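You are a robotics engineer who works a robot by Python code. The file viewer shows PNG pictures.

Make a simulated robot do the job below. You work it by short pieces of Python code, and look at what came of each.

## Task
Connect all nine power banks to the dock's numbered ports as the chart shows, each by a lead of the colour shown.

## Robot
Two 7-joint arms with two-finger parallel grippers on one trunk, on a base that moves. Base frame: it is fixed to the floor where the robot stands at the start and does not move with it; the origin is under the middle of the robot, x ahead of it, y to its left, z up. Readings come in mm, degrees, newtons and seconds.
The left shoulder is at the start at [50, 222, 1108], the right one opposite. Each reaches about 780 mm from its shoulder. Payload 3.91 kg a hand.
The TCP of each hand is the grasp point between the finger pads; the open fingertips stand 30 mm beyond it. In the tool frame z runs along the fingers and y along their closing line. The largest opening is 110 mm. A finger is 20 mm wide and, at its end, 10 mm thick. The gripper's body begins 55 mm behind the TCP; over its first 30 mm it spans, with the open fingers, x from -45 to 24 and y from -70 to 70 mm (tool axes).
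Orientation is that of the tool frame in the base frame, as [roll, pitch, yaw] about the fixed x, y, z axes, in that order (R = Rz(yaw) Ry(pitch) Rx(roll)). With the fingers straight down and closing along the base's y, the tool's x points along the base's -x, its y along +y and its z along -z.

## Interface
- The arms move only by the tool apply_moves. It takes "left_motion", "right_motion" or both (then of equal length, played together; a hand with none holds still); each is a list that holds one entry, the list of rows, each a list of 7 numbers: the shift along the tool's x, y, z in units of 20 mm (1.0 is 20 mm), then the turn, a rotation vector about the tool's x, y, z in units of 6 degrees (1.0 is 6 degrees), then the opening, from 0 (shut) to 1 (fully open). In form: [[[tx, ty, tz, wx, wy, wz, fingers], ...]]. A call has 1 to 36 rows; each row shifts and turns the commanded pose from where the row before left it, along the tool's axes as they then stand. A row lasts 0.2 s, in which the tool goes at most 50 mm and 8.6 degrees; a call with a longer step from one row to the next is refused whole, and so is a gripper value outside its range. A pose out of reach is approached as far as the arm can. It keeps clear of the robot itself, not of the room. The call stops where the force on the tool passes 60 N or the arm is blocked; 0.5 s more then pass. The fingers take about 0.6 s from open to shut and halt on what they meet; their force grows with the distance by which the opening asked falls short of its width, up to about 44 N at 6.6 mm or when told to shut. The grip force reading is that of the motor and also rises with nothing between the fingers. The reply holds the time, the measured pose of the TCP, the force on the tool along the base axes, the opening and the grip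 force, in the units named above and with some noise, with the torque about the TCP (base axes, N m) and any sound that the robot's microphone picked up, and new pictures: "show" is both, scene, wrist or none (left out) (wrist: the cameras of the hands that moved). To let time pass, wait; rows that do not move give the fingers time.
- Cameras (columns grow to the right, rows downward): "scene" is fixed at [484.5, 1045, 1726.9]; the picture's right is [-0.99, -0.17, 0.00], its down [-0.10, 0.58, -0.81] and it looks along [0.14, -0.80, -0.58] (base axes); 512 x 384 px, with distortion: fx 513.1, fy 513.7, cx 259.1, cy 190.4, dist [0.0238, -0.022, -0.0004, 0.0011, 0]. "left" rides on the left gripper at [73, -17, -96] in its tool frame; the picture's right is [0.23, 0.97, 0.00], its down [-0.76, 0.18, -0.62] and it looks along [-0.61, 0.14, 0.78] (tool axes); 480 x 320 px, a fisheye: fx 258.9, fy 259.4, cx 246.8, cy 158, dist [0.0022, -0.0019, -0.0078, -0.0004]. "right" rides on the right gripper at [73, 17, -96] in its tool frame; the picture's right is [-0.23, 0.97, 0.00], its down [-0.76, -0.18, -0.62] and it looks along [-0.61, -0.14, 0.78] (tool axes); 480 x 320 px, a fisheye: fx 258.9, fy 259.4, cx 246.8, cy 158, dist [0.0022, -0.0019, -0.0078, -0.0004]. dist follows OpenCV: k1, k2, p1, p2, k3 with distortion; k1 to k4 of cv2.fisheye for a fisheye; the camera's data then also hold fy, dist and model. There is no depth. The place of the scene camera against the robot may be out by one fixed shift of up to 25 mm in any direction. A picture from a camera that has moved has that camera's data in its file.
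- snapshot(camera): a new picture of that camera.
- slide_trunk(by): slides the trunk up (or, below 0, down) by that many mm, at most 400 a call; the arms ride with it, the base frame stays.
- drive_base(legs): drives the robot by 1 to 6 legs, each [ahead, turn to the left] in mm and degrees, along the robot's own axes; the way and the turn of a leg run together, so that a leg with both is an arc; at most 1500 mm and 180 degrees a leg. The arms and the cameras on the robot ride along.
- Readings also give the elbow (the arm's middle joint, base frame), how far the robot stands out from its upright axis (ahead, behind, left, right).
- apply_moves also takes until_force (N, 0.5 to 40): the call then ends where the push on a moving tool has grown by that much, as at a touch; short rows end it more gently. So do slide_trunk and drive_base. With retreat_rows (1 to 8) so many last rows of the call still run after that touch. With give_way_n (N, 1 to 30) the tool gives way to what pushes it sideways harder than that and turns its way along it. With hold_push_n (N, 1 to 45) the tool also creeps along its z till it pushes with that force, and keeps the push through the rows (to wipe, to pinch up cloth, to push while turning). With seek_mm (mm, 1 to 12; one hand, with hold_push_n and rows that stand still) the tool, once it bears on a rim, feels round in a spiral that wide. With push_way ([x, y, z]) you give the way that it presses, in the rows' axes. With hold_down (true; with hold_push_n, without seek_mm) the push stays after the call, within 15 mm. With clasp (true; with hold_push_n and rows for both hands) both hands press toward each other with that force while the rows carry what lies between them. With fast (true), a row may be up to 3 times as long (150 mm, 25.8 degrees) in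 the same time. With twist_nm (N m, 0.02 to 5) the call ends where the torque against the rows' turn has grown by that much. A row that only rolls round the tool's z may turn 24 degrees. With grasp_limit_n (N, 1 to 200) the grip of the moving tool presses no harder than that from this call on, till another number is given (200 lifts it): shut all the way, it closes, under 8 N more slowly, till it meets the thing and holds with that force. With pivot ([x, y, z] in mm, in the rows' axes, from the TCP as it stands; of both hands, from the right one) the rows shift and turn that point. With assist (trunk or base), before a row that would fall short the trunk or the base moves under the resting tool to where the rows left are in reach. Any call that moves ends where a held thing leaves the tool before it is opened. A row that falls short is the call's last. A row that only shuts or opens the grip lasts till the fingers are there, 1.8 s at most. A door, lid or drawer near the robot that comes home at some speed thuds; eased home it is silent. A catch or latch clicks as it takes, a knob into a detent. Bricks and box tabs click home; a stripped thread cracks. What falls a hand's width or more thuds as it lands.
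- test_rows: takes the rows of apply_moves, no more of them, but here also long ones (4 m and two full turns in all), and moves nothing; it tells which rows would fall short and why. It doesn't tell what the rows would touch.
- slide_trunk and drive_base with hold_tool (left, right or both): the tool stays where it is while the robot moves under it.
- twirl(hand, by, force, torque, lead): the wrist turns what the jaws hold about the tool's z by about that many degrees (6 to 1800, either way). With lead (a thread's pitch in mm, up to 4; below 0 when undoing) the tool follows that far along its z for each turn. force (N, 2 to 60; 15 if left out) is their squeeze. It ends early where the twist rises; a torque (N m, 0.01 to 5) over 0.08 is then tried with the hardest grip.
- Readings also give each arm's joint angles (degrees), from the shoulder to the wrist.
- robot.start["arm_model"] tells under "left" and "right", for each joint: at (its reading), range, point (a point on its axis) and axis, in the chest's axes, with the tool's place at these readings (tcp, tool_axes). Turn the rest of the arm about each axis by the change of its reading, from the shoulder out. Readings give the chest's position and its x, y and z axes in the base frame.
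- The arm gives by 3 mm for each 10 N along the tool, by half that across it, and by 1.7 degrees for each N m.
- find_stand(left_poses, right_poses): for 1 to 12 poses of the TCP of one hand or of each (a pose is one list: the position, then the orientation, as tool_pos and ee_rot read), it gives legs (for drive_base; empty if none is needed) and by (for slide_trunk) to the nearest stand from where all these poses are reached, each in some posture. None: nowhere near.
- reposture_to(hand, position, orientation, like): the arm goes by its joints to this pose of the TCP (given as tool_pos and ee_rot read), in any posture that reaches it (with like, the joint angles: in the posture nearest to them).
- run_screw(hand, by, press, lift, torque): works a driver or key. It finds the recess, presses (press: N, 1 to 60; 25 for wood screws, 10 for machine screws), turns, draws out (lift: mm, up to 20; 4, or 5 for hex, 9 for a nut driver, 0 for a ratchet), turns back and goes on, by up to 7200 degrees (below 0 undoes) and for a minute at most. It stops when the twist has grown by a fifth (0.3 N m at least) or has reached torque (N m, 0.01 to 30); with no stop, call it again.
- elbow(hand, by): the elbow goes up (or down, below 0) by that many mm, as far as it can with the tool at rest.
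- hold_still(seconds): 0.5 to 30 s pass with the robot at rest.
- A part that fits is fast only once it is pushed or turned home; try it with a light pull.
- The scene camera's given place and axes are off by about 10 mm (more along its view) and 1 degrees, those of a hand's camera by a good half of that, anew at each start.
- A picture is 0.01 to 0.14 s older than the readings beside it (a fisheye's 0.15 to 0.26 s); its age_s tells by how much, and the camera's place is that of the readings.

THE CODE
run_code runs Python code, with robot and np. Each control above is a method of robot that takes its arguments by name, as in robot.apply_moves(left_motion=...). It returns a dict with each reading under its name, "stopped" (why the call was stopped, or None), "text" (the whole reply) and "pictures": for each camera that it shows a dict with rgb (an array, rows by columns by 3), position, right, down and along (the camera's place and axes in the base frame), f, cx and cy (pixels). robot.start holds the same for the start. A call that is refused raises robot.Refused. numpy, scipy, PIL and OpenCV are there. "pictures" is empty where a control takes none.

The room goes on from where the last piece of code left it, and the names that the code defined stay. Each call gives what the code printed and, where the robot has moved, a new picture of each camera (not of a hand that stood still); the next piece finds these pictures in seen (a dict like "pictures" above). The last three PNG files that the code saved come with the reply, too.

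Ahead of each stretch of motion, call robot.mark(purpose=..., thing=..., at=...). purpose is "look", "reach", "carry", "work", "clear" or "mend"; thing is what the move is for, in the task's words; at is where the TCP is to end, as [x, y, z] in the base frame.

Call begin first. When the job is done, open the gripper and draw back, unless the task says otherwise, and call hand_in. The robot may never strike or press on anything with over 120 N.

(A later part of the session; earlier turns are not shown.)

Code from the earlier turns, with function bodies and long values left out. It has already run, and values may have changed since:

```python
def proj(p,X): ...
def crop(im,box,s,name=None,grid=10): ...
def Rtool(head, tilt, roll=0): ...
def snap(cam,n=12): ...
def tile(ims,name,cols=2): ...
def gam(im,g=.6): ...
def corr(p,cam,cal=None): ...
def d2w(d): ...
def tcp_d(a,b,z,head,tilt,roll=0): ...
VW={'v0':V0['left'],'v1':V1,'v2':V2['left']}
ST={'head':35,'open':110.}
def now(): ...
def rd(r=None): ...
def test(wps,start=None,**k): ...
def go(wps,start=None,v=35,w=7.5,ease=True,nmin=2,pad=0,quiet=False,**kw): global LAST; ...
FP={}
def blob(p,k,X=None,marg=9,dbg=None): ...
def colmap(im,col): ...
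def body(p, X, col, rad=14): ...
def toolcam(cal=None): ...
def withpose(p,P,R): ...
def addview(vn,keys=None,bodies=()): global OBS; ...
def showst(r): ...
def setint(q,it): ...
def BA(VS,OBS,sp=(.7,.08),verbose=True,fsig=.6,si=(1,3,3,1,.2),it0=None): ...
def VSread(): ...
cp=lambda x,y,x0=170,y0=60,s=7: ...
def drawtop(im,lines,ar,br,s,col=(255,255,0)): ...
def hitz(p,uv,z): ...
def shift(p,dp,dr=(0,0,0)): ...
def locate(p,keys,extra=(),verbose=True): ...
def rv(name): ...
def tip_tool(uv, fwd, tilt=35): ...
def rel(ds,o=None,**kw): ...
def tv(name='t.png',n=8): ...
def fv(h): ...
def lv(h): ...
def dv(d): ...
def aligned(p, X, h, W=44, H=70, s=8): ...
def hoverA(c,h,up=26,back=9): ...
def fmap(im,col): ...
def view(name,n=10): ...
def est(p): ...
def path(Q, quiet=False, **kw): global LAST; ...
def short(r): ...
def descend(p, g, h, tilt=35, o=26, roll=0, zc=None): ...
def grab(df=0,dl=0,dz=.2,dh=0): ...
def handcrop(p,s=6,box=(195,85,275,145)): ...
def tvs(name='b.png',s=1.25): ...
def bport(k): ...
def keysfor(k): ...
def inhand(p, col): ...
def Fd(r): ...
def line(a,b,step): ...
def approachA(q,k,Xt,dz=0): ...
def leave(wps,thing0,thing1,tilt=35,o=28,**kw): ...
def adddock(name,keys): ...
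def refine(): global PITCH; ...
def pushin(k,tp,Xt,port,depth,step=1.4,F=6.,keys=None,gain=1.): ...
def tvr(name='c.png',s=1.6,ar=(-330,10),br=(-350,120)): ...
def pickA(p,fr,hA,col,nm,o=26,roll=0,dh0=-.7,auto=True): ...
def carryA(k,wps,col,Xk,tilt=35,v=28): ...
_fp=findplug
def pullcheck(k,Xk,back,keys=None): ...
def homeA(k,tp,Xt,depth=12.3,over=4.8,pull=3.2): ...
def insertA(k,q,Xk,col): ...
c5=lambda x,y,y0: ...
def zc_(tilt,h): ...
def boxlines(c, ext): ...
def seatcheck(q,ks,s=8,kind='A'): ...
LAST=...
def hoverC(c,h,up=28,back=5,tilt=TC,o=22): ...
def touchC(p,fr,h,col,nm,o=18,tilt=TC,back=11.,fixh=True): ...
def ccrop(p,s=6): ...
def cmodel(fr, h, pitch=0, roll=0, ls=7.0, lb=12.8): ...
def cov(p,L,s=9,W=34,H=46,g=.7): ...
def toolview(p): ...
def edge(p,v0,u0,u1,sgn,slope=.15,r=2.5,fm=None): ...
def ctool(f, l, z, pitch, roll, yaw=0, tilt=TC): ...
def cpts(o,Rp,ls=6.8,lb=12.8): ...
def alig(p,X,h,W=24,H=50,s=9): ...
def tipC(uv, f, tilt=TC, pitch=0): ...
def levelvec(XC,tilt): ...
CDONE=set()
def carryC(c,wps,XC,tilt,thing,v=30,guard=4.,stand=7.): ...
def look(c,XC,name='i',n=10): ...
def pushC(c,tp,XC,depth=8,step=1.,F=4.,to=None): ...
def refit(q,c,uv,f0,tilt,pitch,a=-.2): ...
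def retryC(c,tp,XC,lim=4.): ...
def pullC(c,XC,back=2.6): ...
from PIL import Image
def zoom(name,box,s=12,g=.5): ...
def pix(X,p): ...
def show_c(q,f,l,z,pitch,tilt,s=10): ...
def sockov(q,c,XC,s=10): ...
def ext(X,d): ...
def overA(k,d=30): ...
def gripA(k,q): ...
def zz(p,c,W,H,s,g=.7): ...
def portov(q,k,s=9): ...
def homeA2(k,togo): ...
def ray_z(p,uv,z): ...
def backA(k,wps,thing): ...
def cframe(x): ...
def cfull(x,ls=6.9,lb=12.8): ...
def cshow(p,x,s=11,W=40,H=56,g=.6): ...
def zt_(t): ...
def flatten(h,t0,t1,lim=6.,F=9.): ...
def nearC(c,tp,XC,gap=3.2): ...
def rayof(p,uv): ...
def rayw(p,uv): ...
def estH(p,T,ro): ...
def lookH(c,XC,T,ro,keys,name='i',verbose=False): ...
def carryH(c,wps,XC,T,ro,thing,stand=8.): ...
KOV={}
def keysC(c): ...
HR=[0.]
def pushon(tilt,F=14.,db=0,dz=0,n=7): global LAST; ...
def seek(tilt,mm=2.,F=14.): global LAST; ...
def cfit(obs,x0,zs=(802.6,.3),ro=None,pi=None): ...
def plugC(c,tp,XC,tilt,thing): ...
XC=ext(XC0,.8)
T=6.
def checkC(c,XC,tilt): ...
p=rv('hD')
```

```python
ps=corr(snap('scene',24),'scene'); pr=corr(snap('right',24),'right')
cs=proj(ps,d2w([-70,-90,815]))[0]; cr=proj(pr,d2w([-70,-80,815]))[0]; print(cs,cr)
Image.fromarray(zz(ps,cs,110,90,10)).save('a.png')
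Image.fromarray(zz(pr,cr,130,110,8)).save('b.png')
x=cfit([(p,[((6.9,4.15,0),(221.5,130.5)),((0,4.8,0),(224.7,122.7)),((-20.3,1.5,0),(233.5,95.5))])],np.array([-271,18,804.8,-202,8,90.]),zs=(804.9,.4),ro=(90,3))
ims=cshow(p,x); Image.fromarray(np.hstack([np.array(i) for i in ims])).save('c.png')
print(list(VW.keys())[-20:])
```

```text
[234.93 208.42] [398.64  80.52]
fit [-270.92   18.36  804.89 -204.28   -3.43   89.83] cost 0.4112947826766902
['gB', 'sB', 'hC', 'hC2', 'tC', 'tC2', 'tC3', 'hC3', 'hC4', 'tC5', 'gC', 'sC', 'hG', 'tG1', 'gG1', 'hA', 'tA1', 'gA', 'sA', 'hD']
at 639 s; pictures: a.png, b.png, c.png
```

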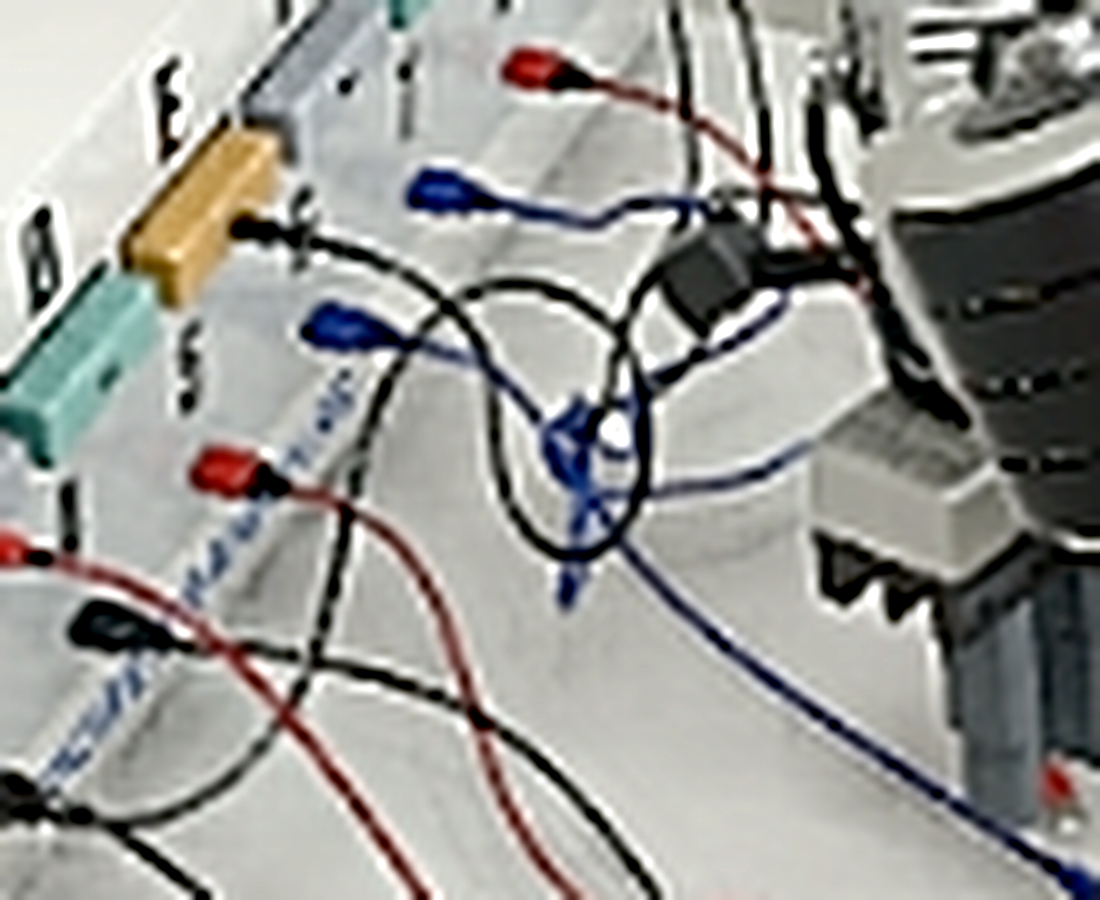

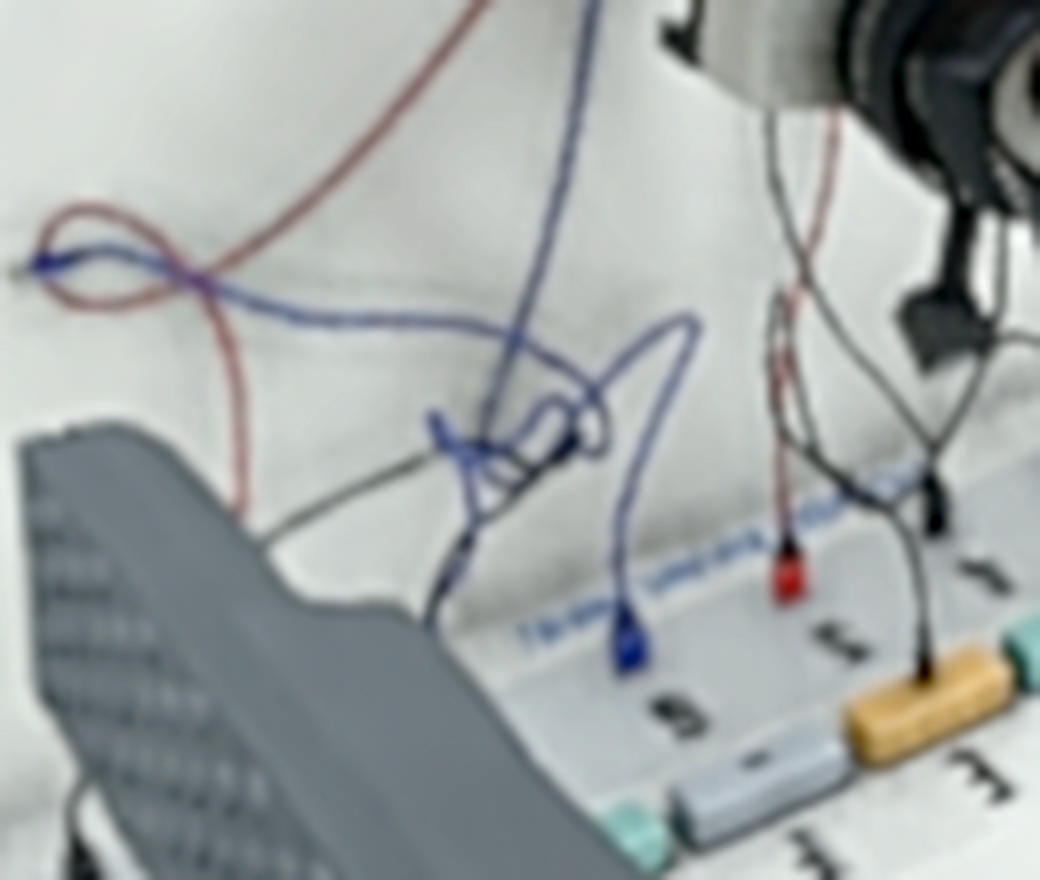

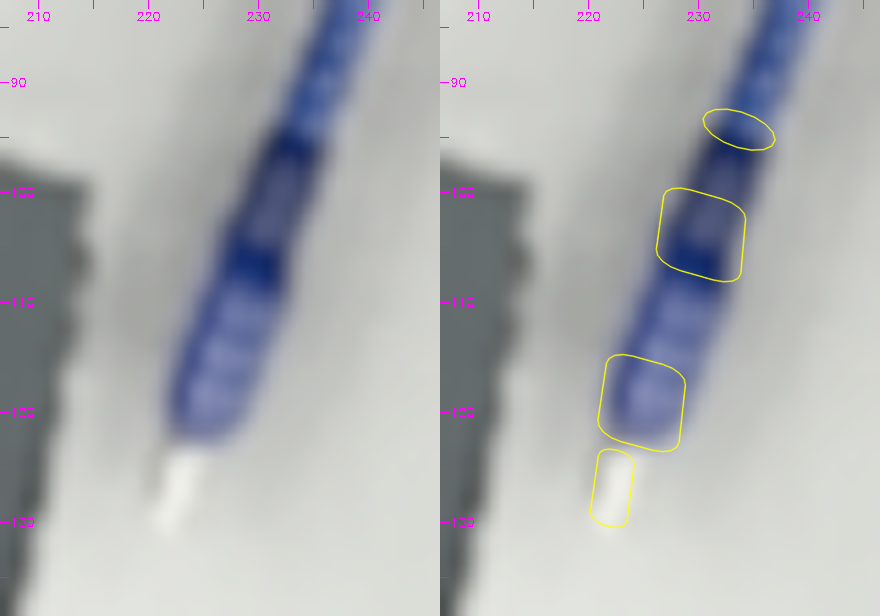

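```python
fr=x[:3].copy(); h=-204.
g=fr-10.4*fv(h)
robot.mark(purpose='reach',thing='blue lead of port 6, small plug',at=tcp_d(g[0],g[1],805,h,27)[0].round().tolist())
r=descend(p,g,h,tilt=27,o=15)
p2=view('tD'); e=est(p2); print('est',e)
ims=cshow(p2,x,s=9,W=56,H=76); Image.fromarray(np.hstack([np.array(i) for i in ims])).save('a.png')
```

```text
t 642.3 read [-261.68   12.77  803.24 -203.54   27.3     0.36] F [-0.59 -0.13 -0.2 ] w 15.7 0.1 q [  63   60  -99  102   86  -84 -145] ['stopped in row 11 (left hand): the force on the tool changed by as much as was asked; the ']
est [-261.88   13.11  803.71 -203.5    27.26    0.27]
at 642 s; pictures: scene, left, a.png
```

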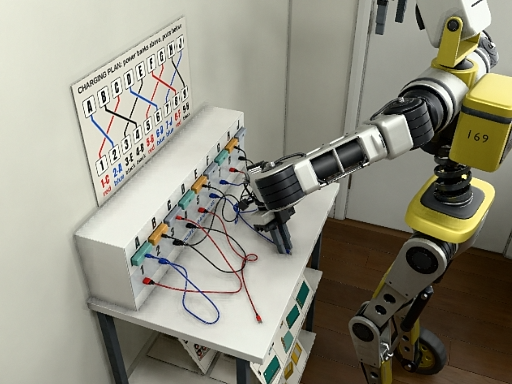

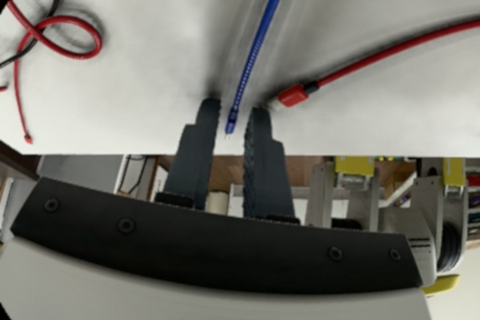

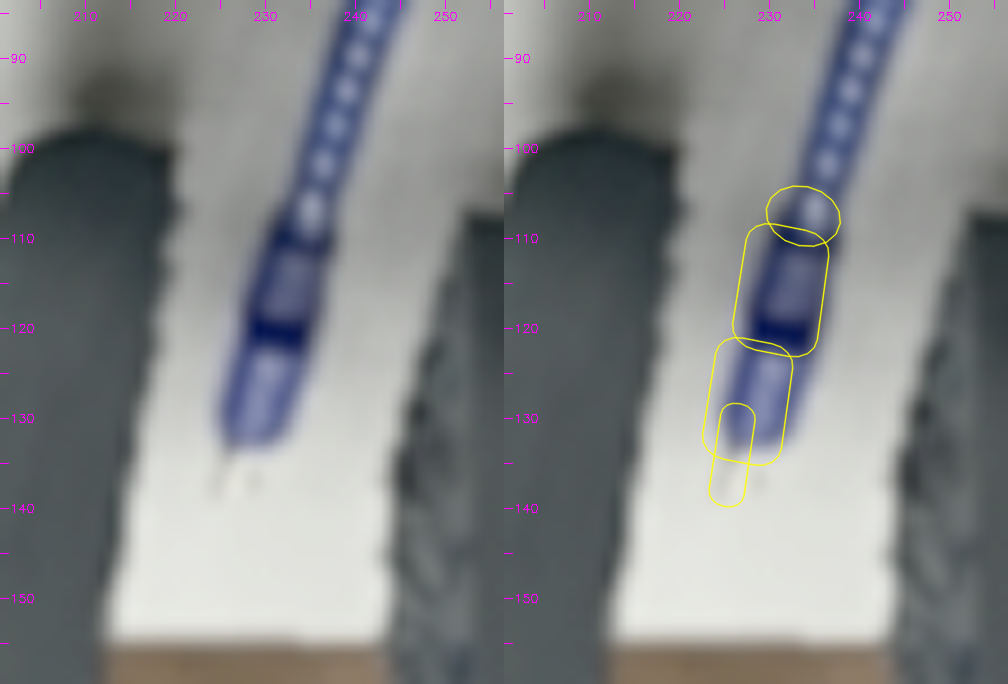

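```python
o1=[((6.9,4.15,0),(221.5,130.5)),((0,4.8,0),(224.7,122.7)),((-12.8,4.8,0),(229.5,109.3)),((-20.3,1.5,0),(233.5,95.5))]
o2=[((6.9,4.15,0),(226.0,138.8)),((0,4.8,0),(228.5,133.5)),((-12.8,4.8,0),(231.3,122.6)),((-20.3,1.5,0),(234.7,109))]
x2=cfit([(p2,o2),(p,o1)],x,zs=(804.6,1.),ro=(90,3))
e=est(p2); print('ahead',(x2[:3]-e[:3])@fv(e[3]),'left',(x2[:3]-e[:3])@lv(e[3]),'z',x2[2]-e[2])
ims=cshow(p2,x2,s=9,W=56,H=76); Image.fromarray(np.hstack([np.array(i) for i in ims])).save('a.png')
qB=rv('gB'); print(est(qB)); Image.fromarray(np.hstack([zz(qB,(232,120),56,76,9),zz(p2,(232,120),56,76,9)])).save('b.png')
```

```text
fit [-271.15   17.78  804.12 -204.14   -2.38   89.82   -0.05    0.7     0.24] cost 4.013461340535478
ahead 10.359960046206552 left -0.5904563259398937 z 0.40328039113887826
[-276.55  241.1   803.99 -267.09   26.82   -0.22]
at 642 s; pictures: a.png, b.png
```

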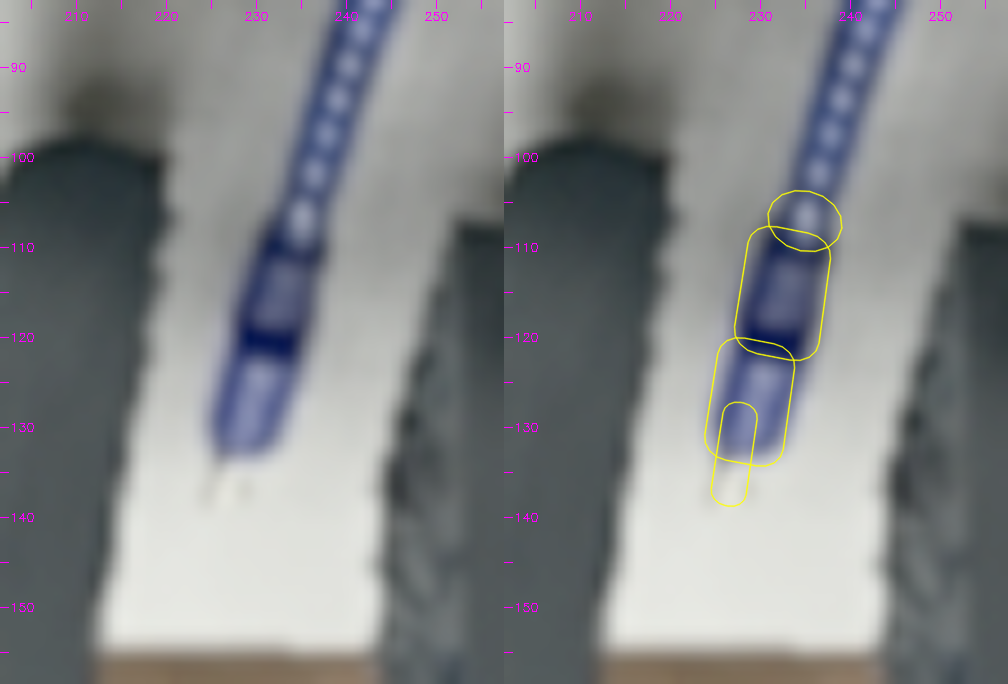

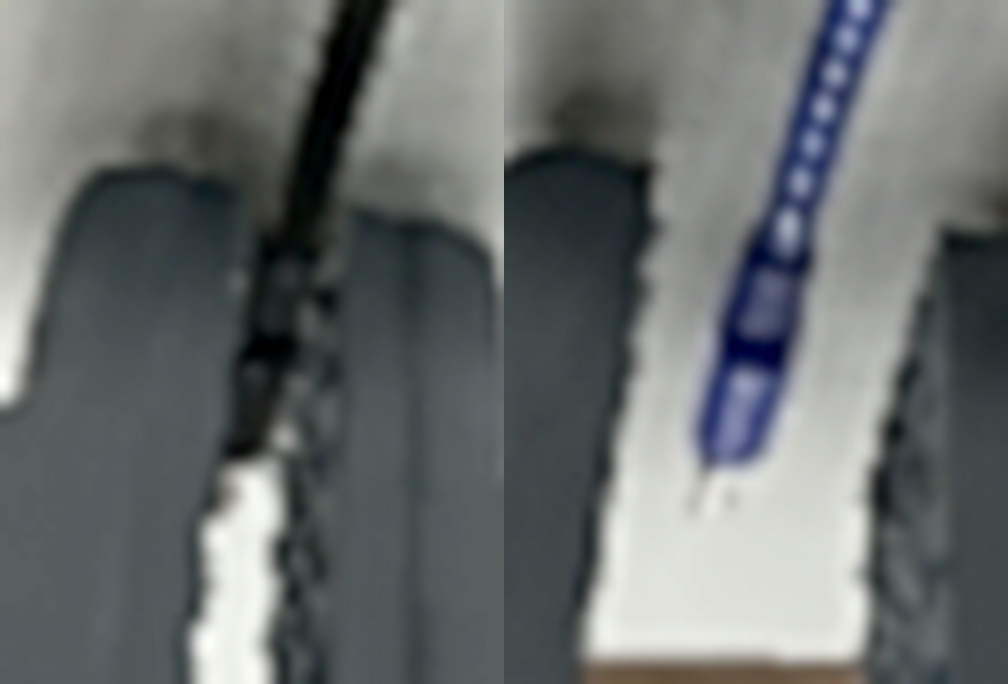

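```python
r=grab(0,-.4,.3)
q=view('gD'); print(est(q))
Image.fromarray(np.hstack([zz(qB,(232,120),56,76,9),zz(q,(232,120),56,76,9)])).save('a.png')
print(FP['cD'], ST['aim'])
o,Rp=ctool(10.4,0,.3,-1.8,0,0,27.2); XC=ext(cpts(o,Rp)['tipc'],1.0); print(XC)
for ro in (-90,90):
  for T in (27,):
    t_=Rtool(0,T,ro)@(XC-[0,0,30]); S=FP['cD']; print(ro,t_)
    b=S[1]-t_[1]; z=S[2]-t_[2]; a=S[0]-t_[0]
    a0=ST['aim']
    wps=[(a0[0]+5,a0[1],850,-195,25,0,0),(-225,-5,915,-110,15,0,0),(-150,30,950,-30,20,ro*.5,0),(a-36,b,z,0,T,ro,0),(a+7,b,z,0,T,ro,0)]
    t=test(wps,start=ST['aim'],v=45,w=8.3)
```

```text
t 643.0 read [-261.61   12.89  803.24 -203.54   27.3     0.36] F [-0.3   0.45 -0.1 ] w 4.4 43.9 q [  63   60  -99  102   86  -84 -145] []
[-261.8    13.22  803.7  -203.49   27.26    0.27]
[-16.03  72.22 944.33] [-263.5    17.21  803.54 -204.     27.      0.  ]
[-16.09   0.05  38.23]
-90 [18.07 -0.03 -0.05]
33 rows every row is in reach
90 [18.07  0.03  0.05]
33 rows every row is in reach
at 643 s; pictures: scene, left, a.png
```

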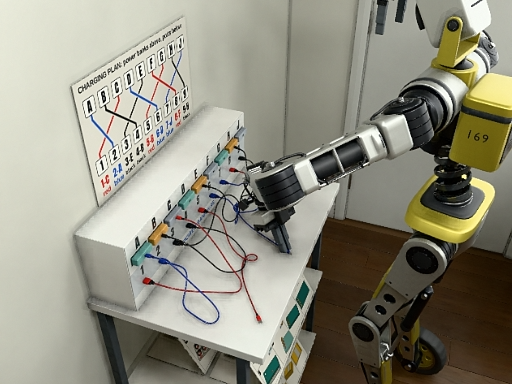

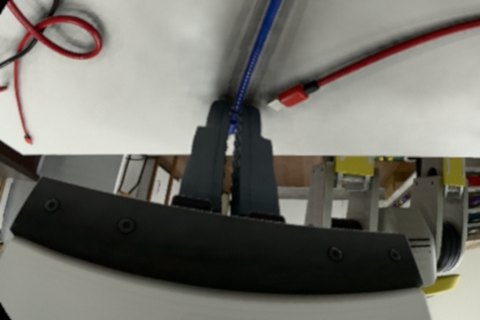

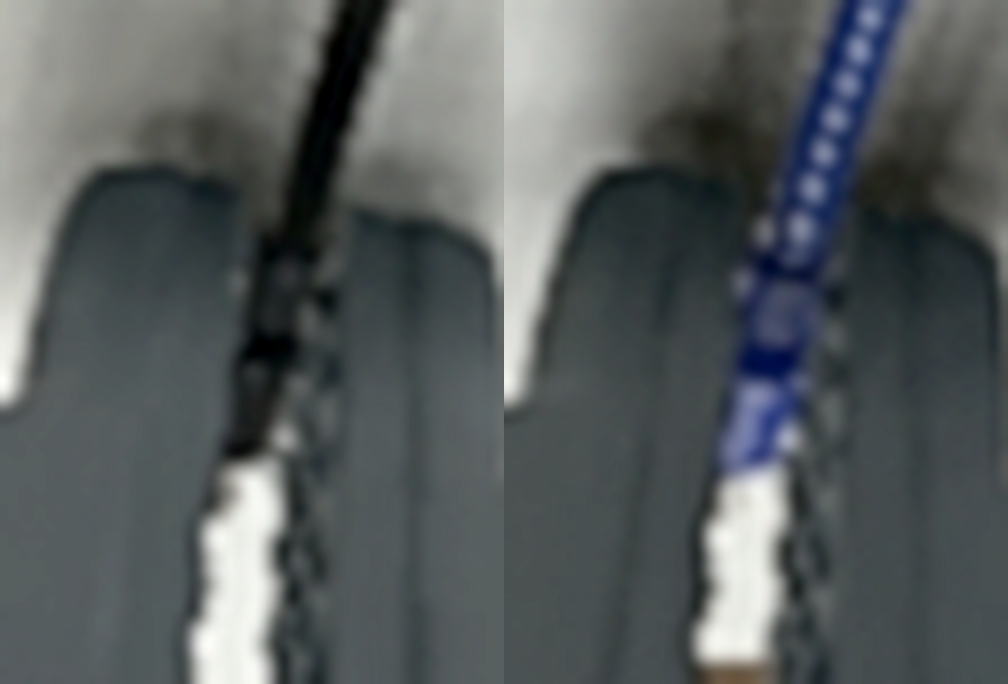

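```python
o,Rp=ctool(11.0,0,.3,-1.5,0,0,27.2); XC=ext(cpts(o,Rp)['tipc'],1.3); print(XC)
thing='blue lead of port 6'
a0=ST['aim']
wps=[(a0[0]+6,a0[1]-3,845,-198,26,0,0),(-225,-8,910,-125,18,0,0),(-175,10,950,-45,18,20,0)]
t=test(wps,start=ST['aim'],v=30,w=7.5)
robot.mark(purpose='carry',thing=thing+', small plug to bank D',at=tcp_d(-28,72,944,0,27,90)[0].round().tolist())
r=go(wps,start=ST['aim'],v=30,w=7.5,quiet=True,until_force=4.); short(r)
ps=tvs('b.png',1.6); pr=corr(snap('right',12),'right'); Image.fromarray(zz(pr,(380,90),200,180,5)).save('a.png')
```

```text
[-16.77   0.07  38.79]
24 rows every row is in reach
t 650.5 read [-171.57    8.56  951.39  -44.5    17.67   19.71] F [ 0.63 -0.07 -0.5 ] w 4.4 44.0 q [ 64  85 -81 138  49 -74  29] []
at 651 s; pictures: scene, left, b.png, a.png
```

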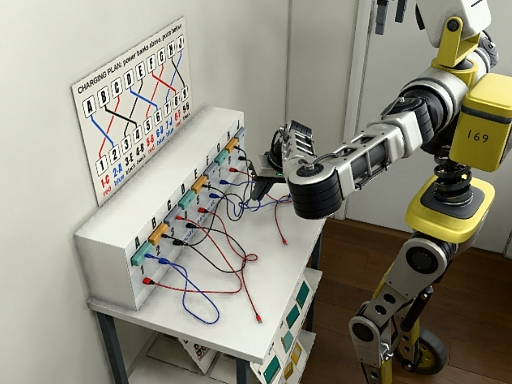

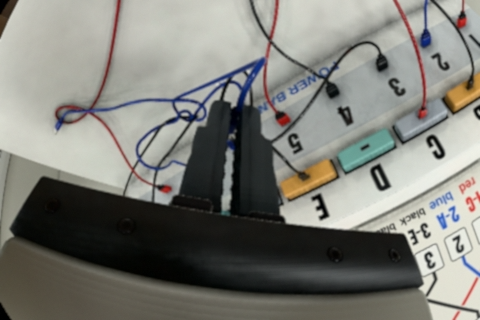

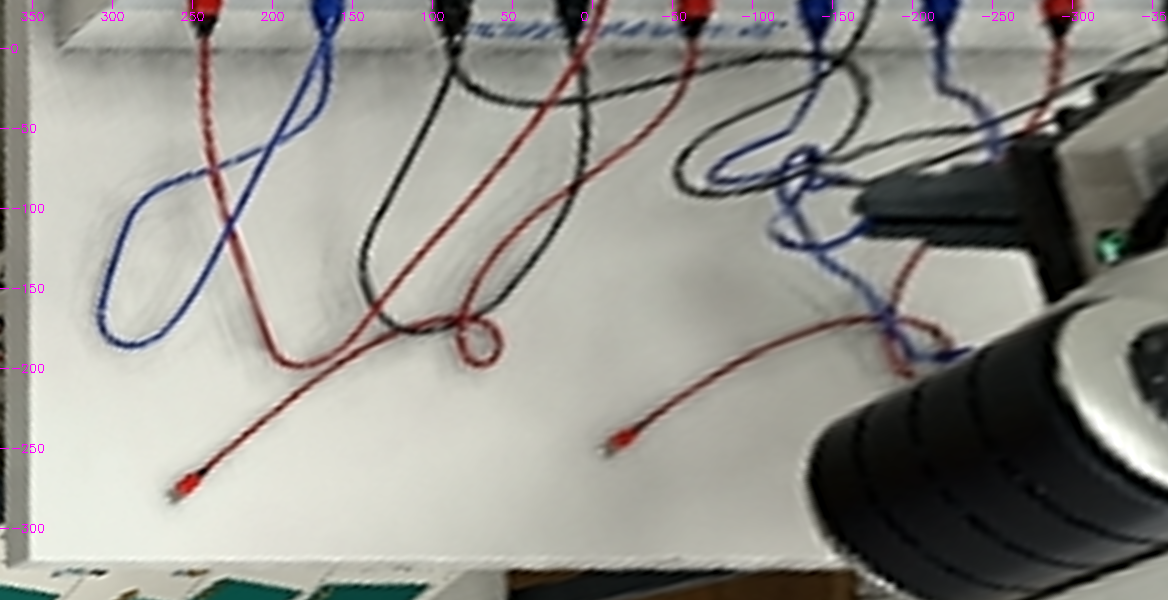

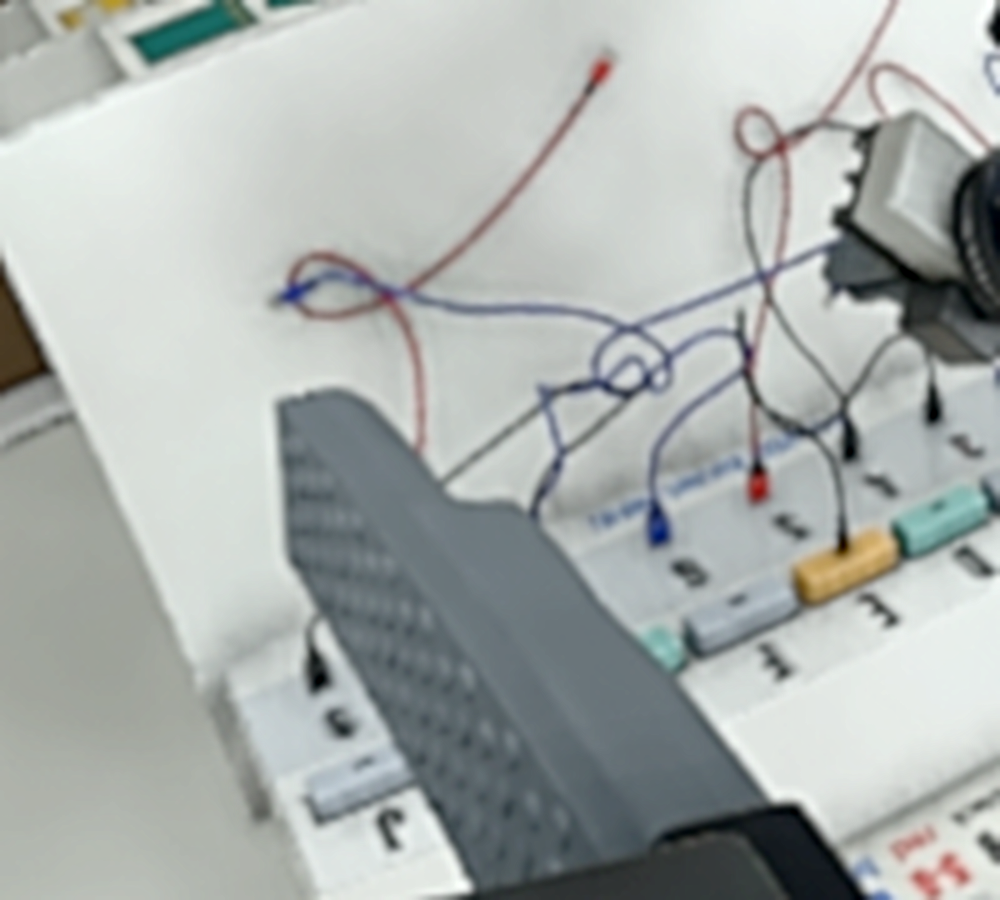

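```python
T=27; ro=90
r=carryH('D',[(-125,45,958,-15,23,58,0)],XC,T,ro,thing)
q=view('sD',12); print([ (k,proj(q,d2w(FP[k]))[0].round().tolist()) for k in FP if 0<proj(q,d2w(FP[k]))[0][0]<480 and 0<proj(q,d2w(FP[k]))[0][1]<220])
Image.fromarray(q['rgb']).resize((1440,960),Image.LANCZOS).save('a.png')
pr=corr(snap('right',12),'right'); Image.fromarray(zz(pr,(380,90),200,180,5)).save('b.png')
```

```text
15 rows every row is in reach
t 659.9 read [-43.04  71.16 943.6  -83.14 -56.31  89.64] F [-3.16 -0.06 -1.1 ] w 4.4 44.3 q [ 17  12 -19  81 -73 -95  -4] []
elbow [-388.49   23.2   948.4 ]
[('p2', [165.0, 11.0]), ('cB', [249.0, 11.0]), ('n2', [195.0, 15.0]), ('lB', [276.0, 30.0]), ('p3', [140.0, 57.0]), ('cC', [240.0, 59.0]), ('n3', [175.0, 62.0]), ('lC', [273.0, 81.0]), ('p4', [110.0, 128.0]), ('cD', [226.0, 137.0]), ('n4', [151.0, 136.0]), ('lD', [268.0, 155.0]), ('Ablue3', [110.0, 86.0]), ('Cblue3', [274.0, 181.0])]
at 660 s; pictures: scene, left, a.png, b.png
```

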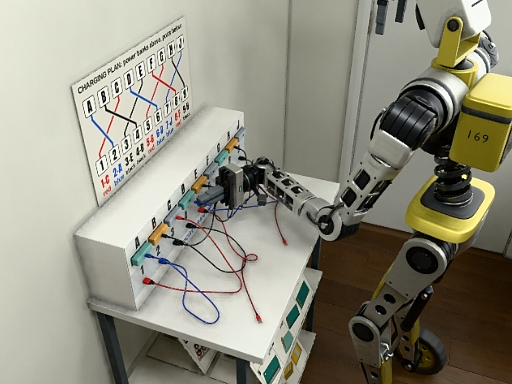

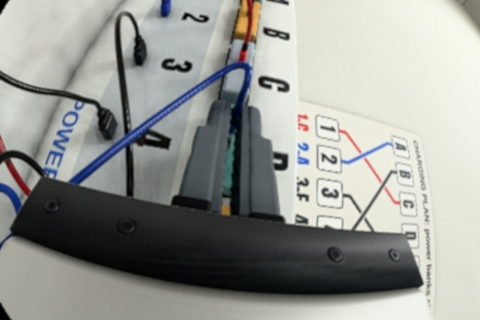

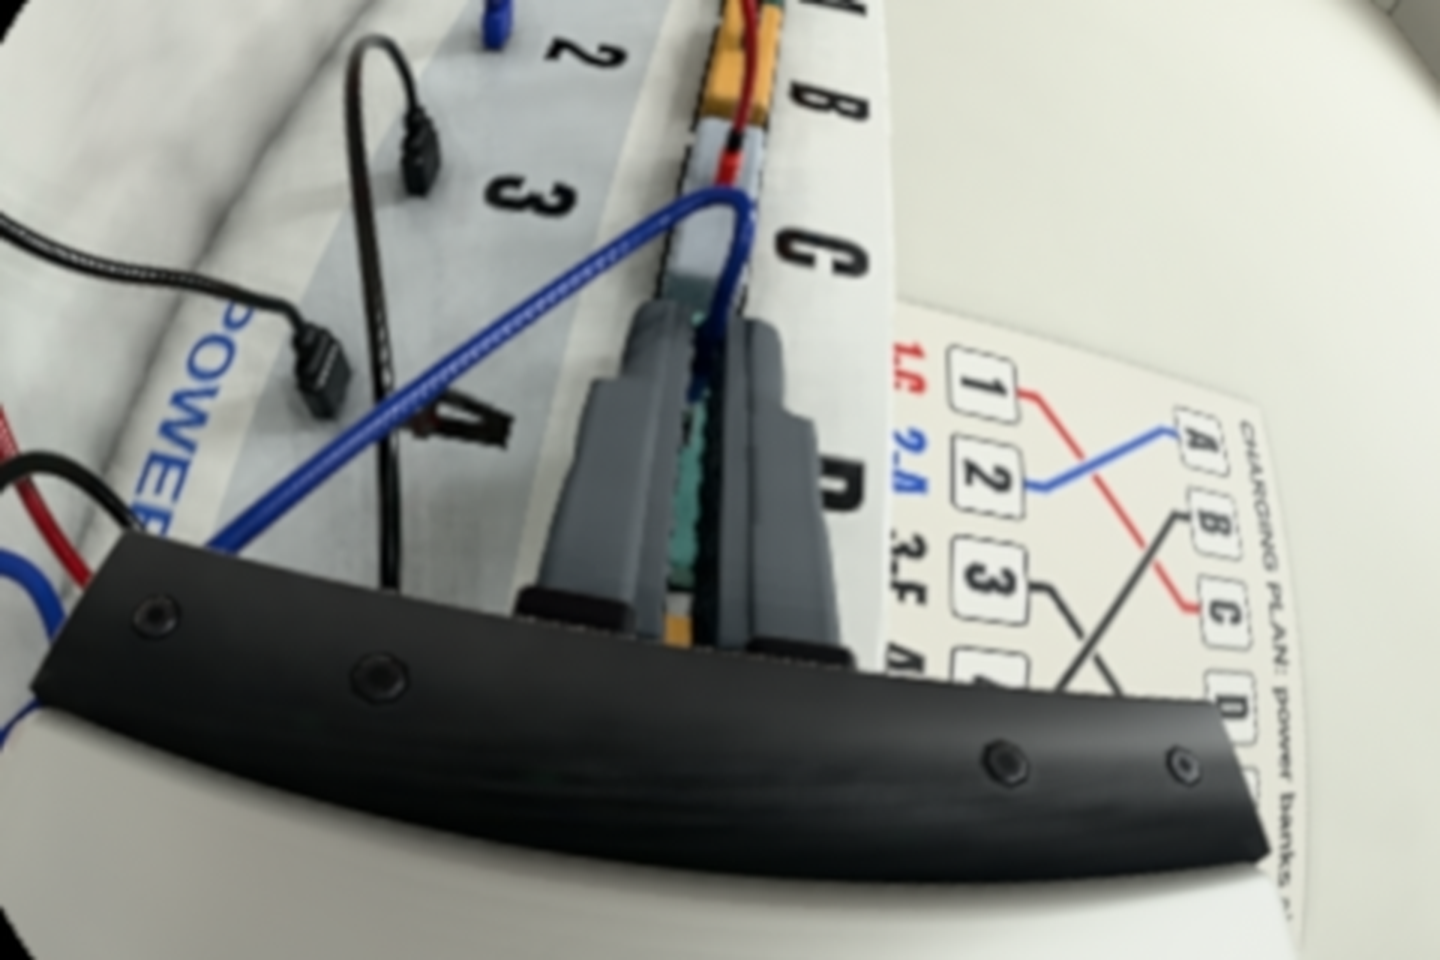

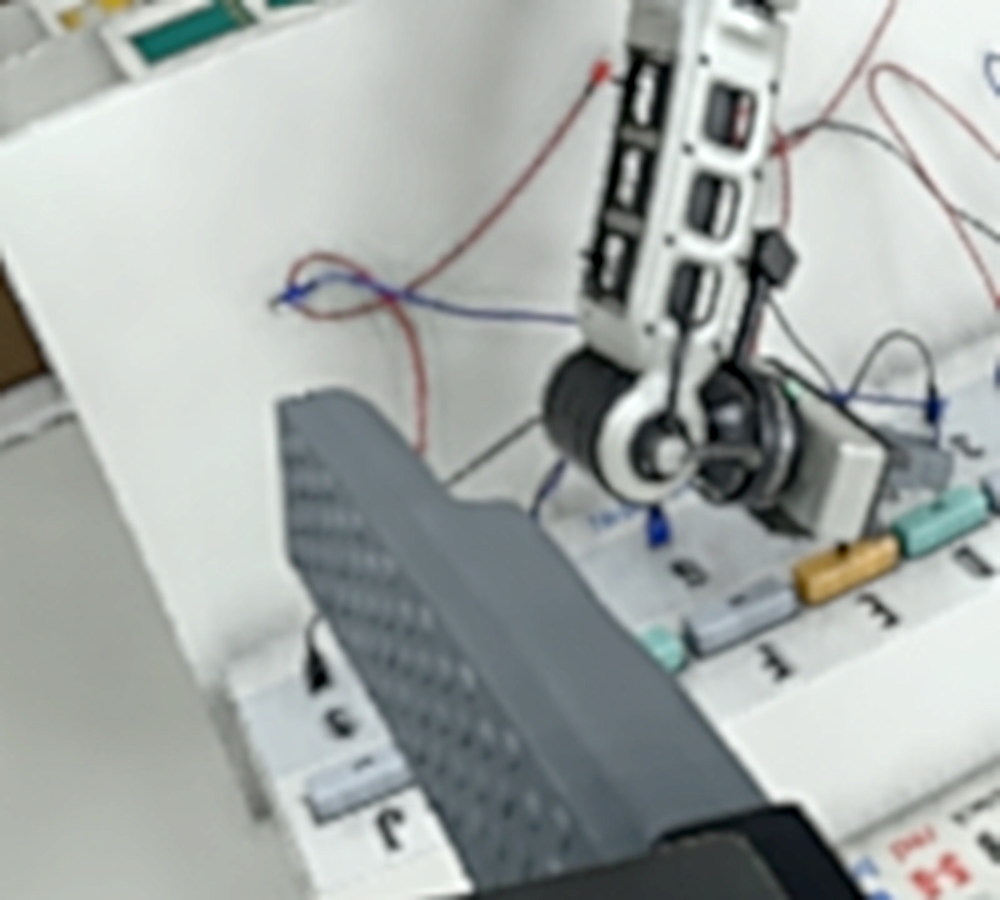

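```python
ps=corr(snap('scene',24),'scene'); c=proj(ps,d2w([-45,20,940]))[0]
Image.fromarray(zz(ps,c,90,80,12)).save('a.png')
pr=corr(snap('right',24),'right'); c=proj(pr,d2w([-45,20,940]))[0]; Image.fromarray(zz(pr,c,70,70,12)).save('b.png')
keys=['n2','n3','lB','lC']
q,tp=lookH('D',XC,T,ro,keys,verbose=True)
Image.fromarray(zz(q,(232,125),56,76,10)).save('c.png')
```

```text
locate ['n2', 'n3', 'lB', 'lC'] dp [-2.17  1.13 -0.9 ] [0.03 0.01 0.07] res [ 0.13 -0.1   0.06 -0.05  0.03 -0.41 -0.21  0.4 ]
tip rel socket [-9.15  0.29 -0.42] turn err [0.04 0.37 0.35]
at 660 s; pictures: a.png, b.png, c.png
```

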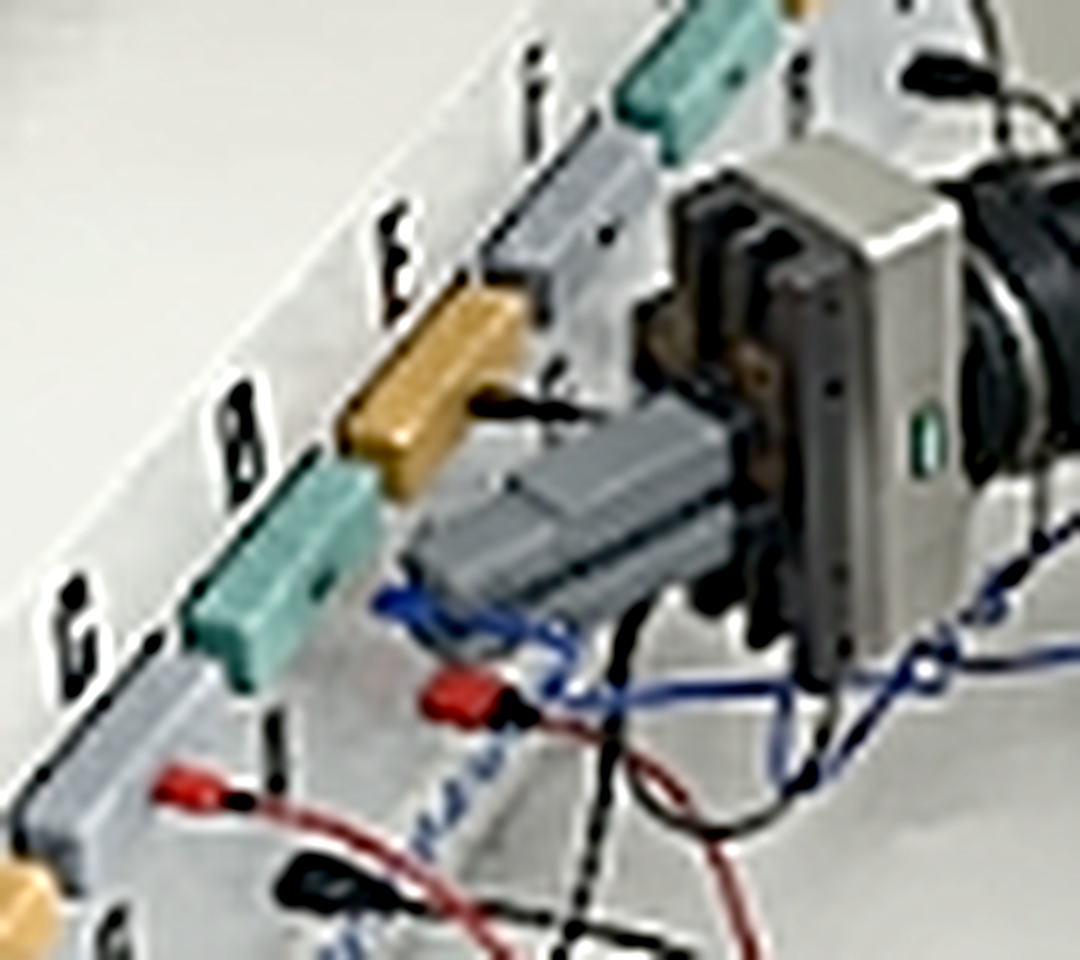

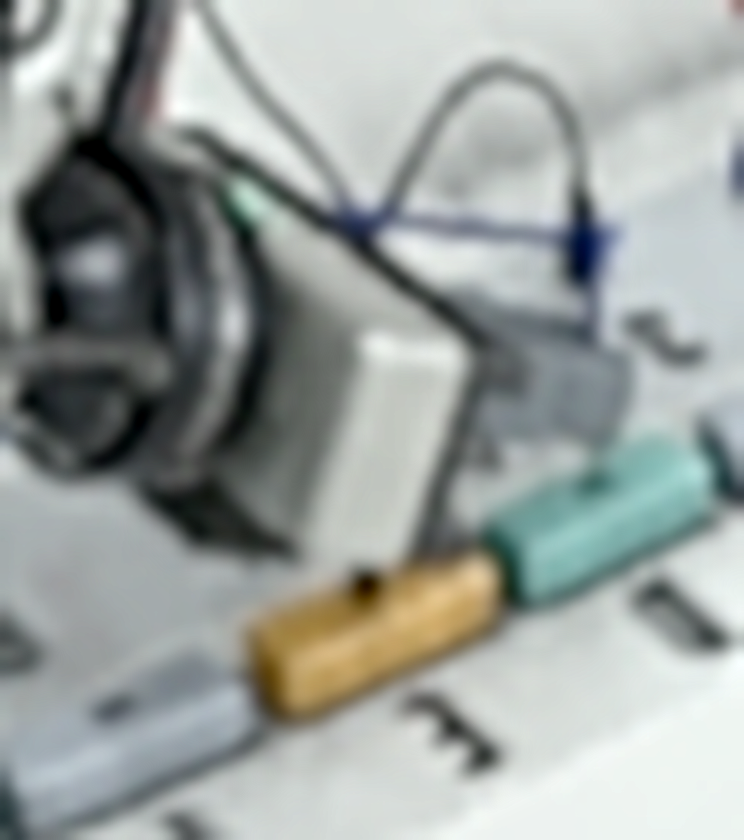

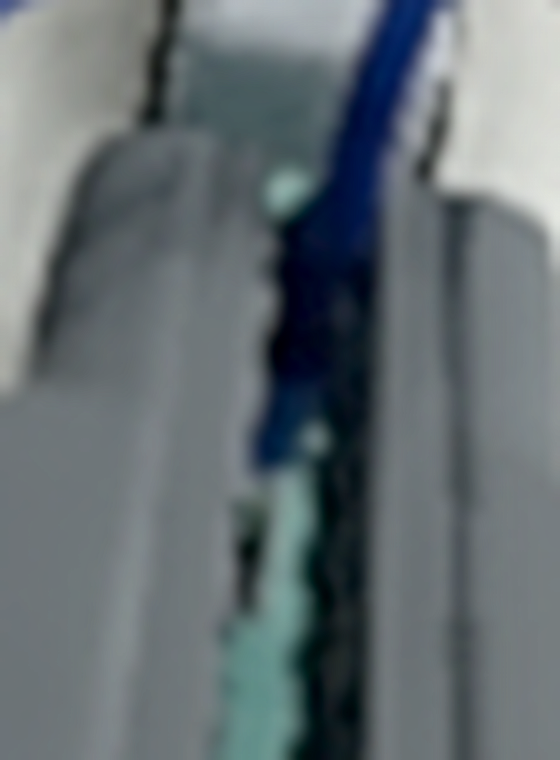

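```python
KOV['D']=keys; HR[0]=ro
robot.mark(purpose='work',thing='%s: press its small plug into bank D'%thing,at=tcp_d(*(ST['aim']+[15,0,0,0,0,0]))[0].round().tolist())
q2,tp2,r=pushC('D',tp,XC,depth=5,F=6.)
Image.fromarray(zz(q2,(232,125),56,76,10)).save('c.png')
ps=corr(snap('scene',16),'scene'); c=proj(ps,d2w([-45,20,940]))[0]
Image.fromarray(zz(ps,c,90,80,12)).save('a.png')
```

```text
t 662.1 read [-35.55  70.85 945.05 -98.29 -71.57  89.68] F [-2.18  1.58 -0.6 ] w 4.4 43.7 q [ 18  12 -19  79 -73 -95  -4] ['stopped in row 8 (left hand): the force on the tool changed by as much as was asked; the c']
tip rel socket [-1.32 -1.43  0.19] hand [-96.02 -69.39  89.72]
at 662 s; pictures: scene, left, c.png, a.png
```

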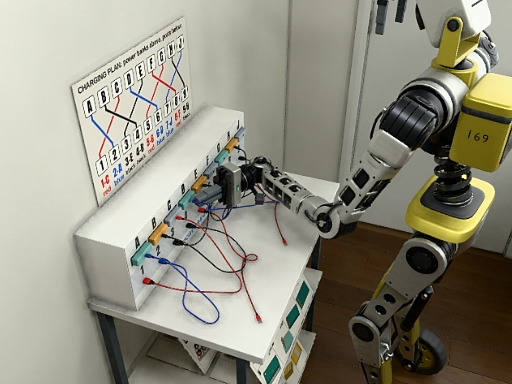

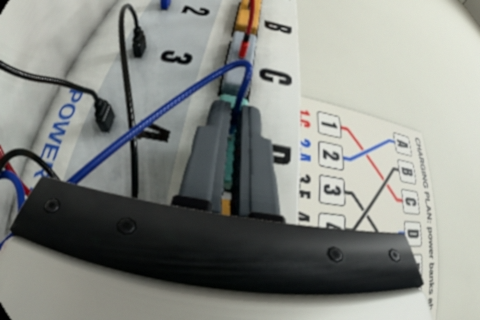

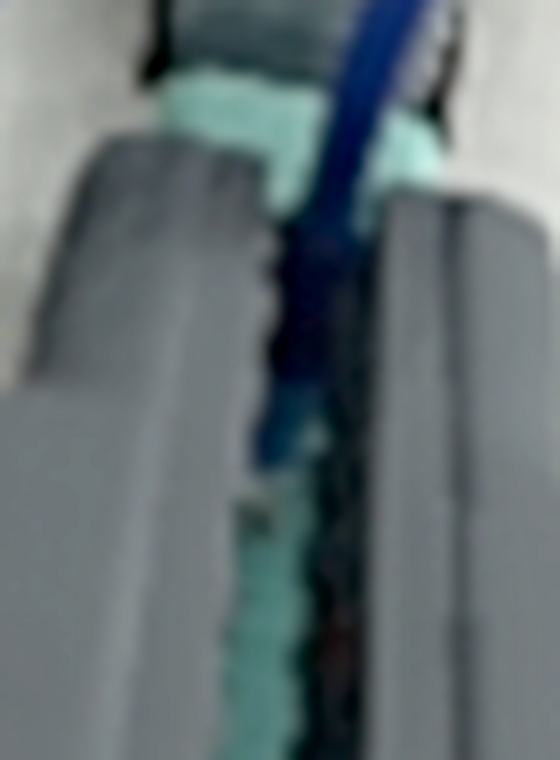

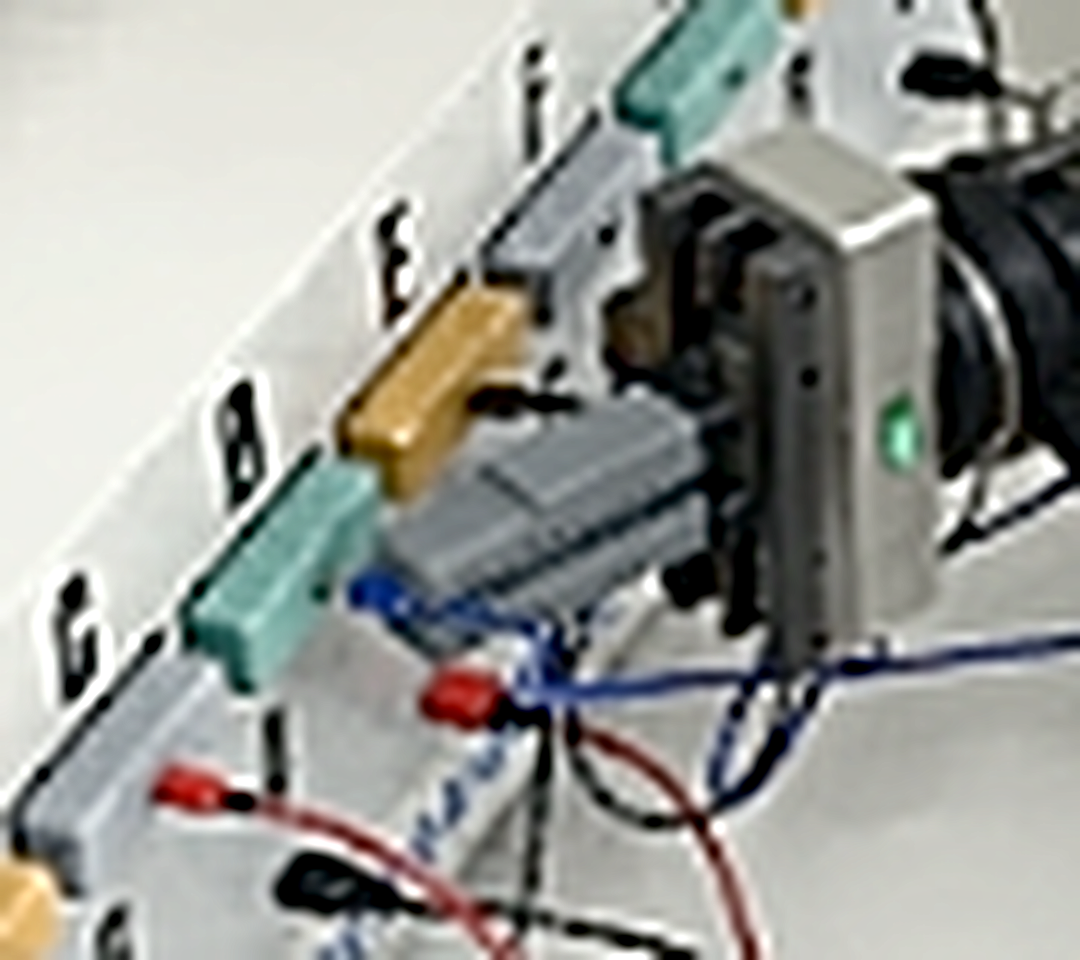

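```python
q,tp=lookH('D',XC,T,ro,keys,verbose=True); print(ST['aim'],rd())
print(LAST['text'])
im=sockov(q,'D',XC)
```

```text
locate ['n3', 'lB', 'lC'] dp [-1.56 -0.04 -1.04] [-0.    0.01  0.05] res [ 0.08 -0.05  0.04 -0.45 -0.13  0.35]
tip rel socket [-1.32 -1.43  0.19] turn err [0.03 0.28 0.37]
[-36.14  70.21 944.68   0.    27.    90.  ] [-35.55  70.85 945.05 -98.29 -71.57  89.68]
time: 662.1
left_tool_pos: [786.2, 32.8, 945.1]
left_ee_rot: [90.1, -0.3, 141.2]
left_force: [-1.8, 2.0, -0.6]
left_wrist_torque: [-0.02, -0.03, -0.07]
left_grip_width: 4.4
left_grip_force: 43.7
left_joint angles: [18.3, 12.1, -18.9, 79.4, -73.3, -94.7, -3.6]
left_elbow: [451.9, 76.8, 947.9]
right_tool_pos: [355.3, -314.8, 1320.7]
right_ee_rot: [179.9, 0.0, 152.6]
right_force: [0.4, -0.6, -0.4]
right_wrist_torque: [-0.01, 0.0, 0.0]
right_grip_width: 110.2
right_grip_force: 0.1
right_joint angles: [126.3, 33.5, -67.6, 109.1, -43.0, 114.4, -87.2]
right_elbow: [239.9, -544.7, 1380.1]
left joints allow a turn about the tool's z of: [180.0, -170.0]
trunk travel left (down, up): [-461.0, 21.0]
robot x, y, heading: [180.5, -97.7, -27.6]
stands out: [508.0, 293.0, 423.0, 438.0]
chest position: [183.1, -94.2, 1219.6]
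chest axes: [[0.8869, -0.4619, 0.0002], [0.4619, 0.8869, 0.0], [-0.0002, 0.0001, 1.0]]
stopped in row 8 (left hand): the force on the tool changed by as much as was asked; the commanded pose now lies on the row's line, as far along as the tool got
at 662 s; pictures: none, as the robot has not moved
```

```python
m=ST['aim'].copy(); m[1]+=.6; m[2]-=.2
path([(*m,0)],quiet=True)
r=seek(T,2.5,15.)
q,tp=lookH('D',XC,T,ro,keys,verbose=True)
ps=corr(snap('scene',16),'scene'); c=proj(ps,d2w([-45,20,940]))[0]
Image.fromarray(zz(ps,c,90,80,12)).save('a.png')
```

```text
t 679.2 read [-32.89  70.25 945.04 -47.73 -21.8   89.46] F [-8.74  4.06  1.2 ] w 4.4 43.9 q [ 19  11 -18  78 -74 -94  -4] []
['the left tool went since the first touch: [2.2, -0.5, 0.2]']
locate ['n3', 'lB', 'lC'] dp [-1.28  0.52 -0.41] [-0.   -0.    0.06] res [ 0.12  0.01  0.09 -0.47 -0.19  0.27]
tip rel socket [ 0.5  -1.18  0.14] turn err [-0.35  0.33  1.15]
at 679 s; pictures: scene, a.png
```

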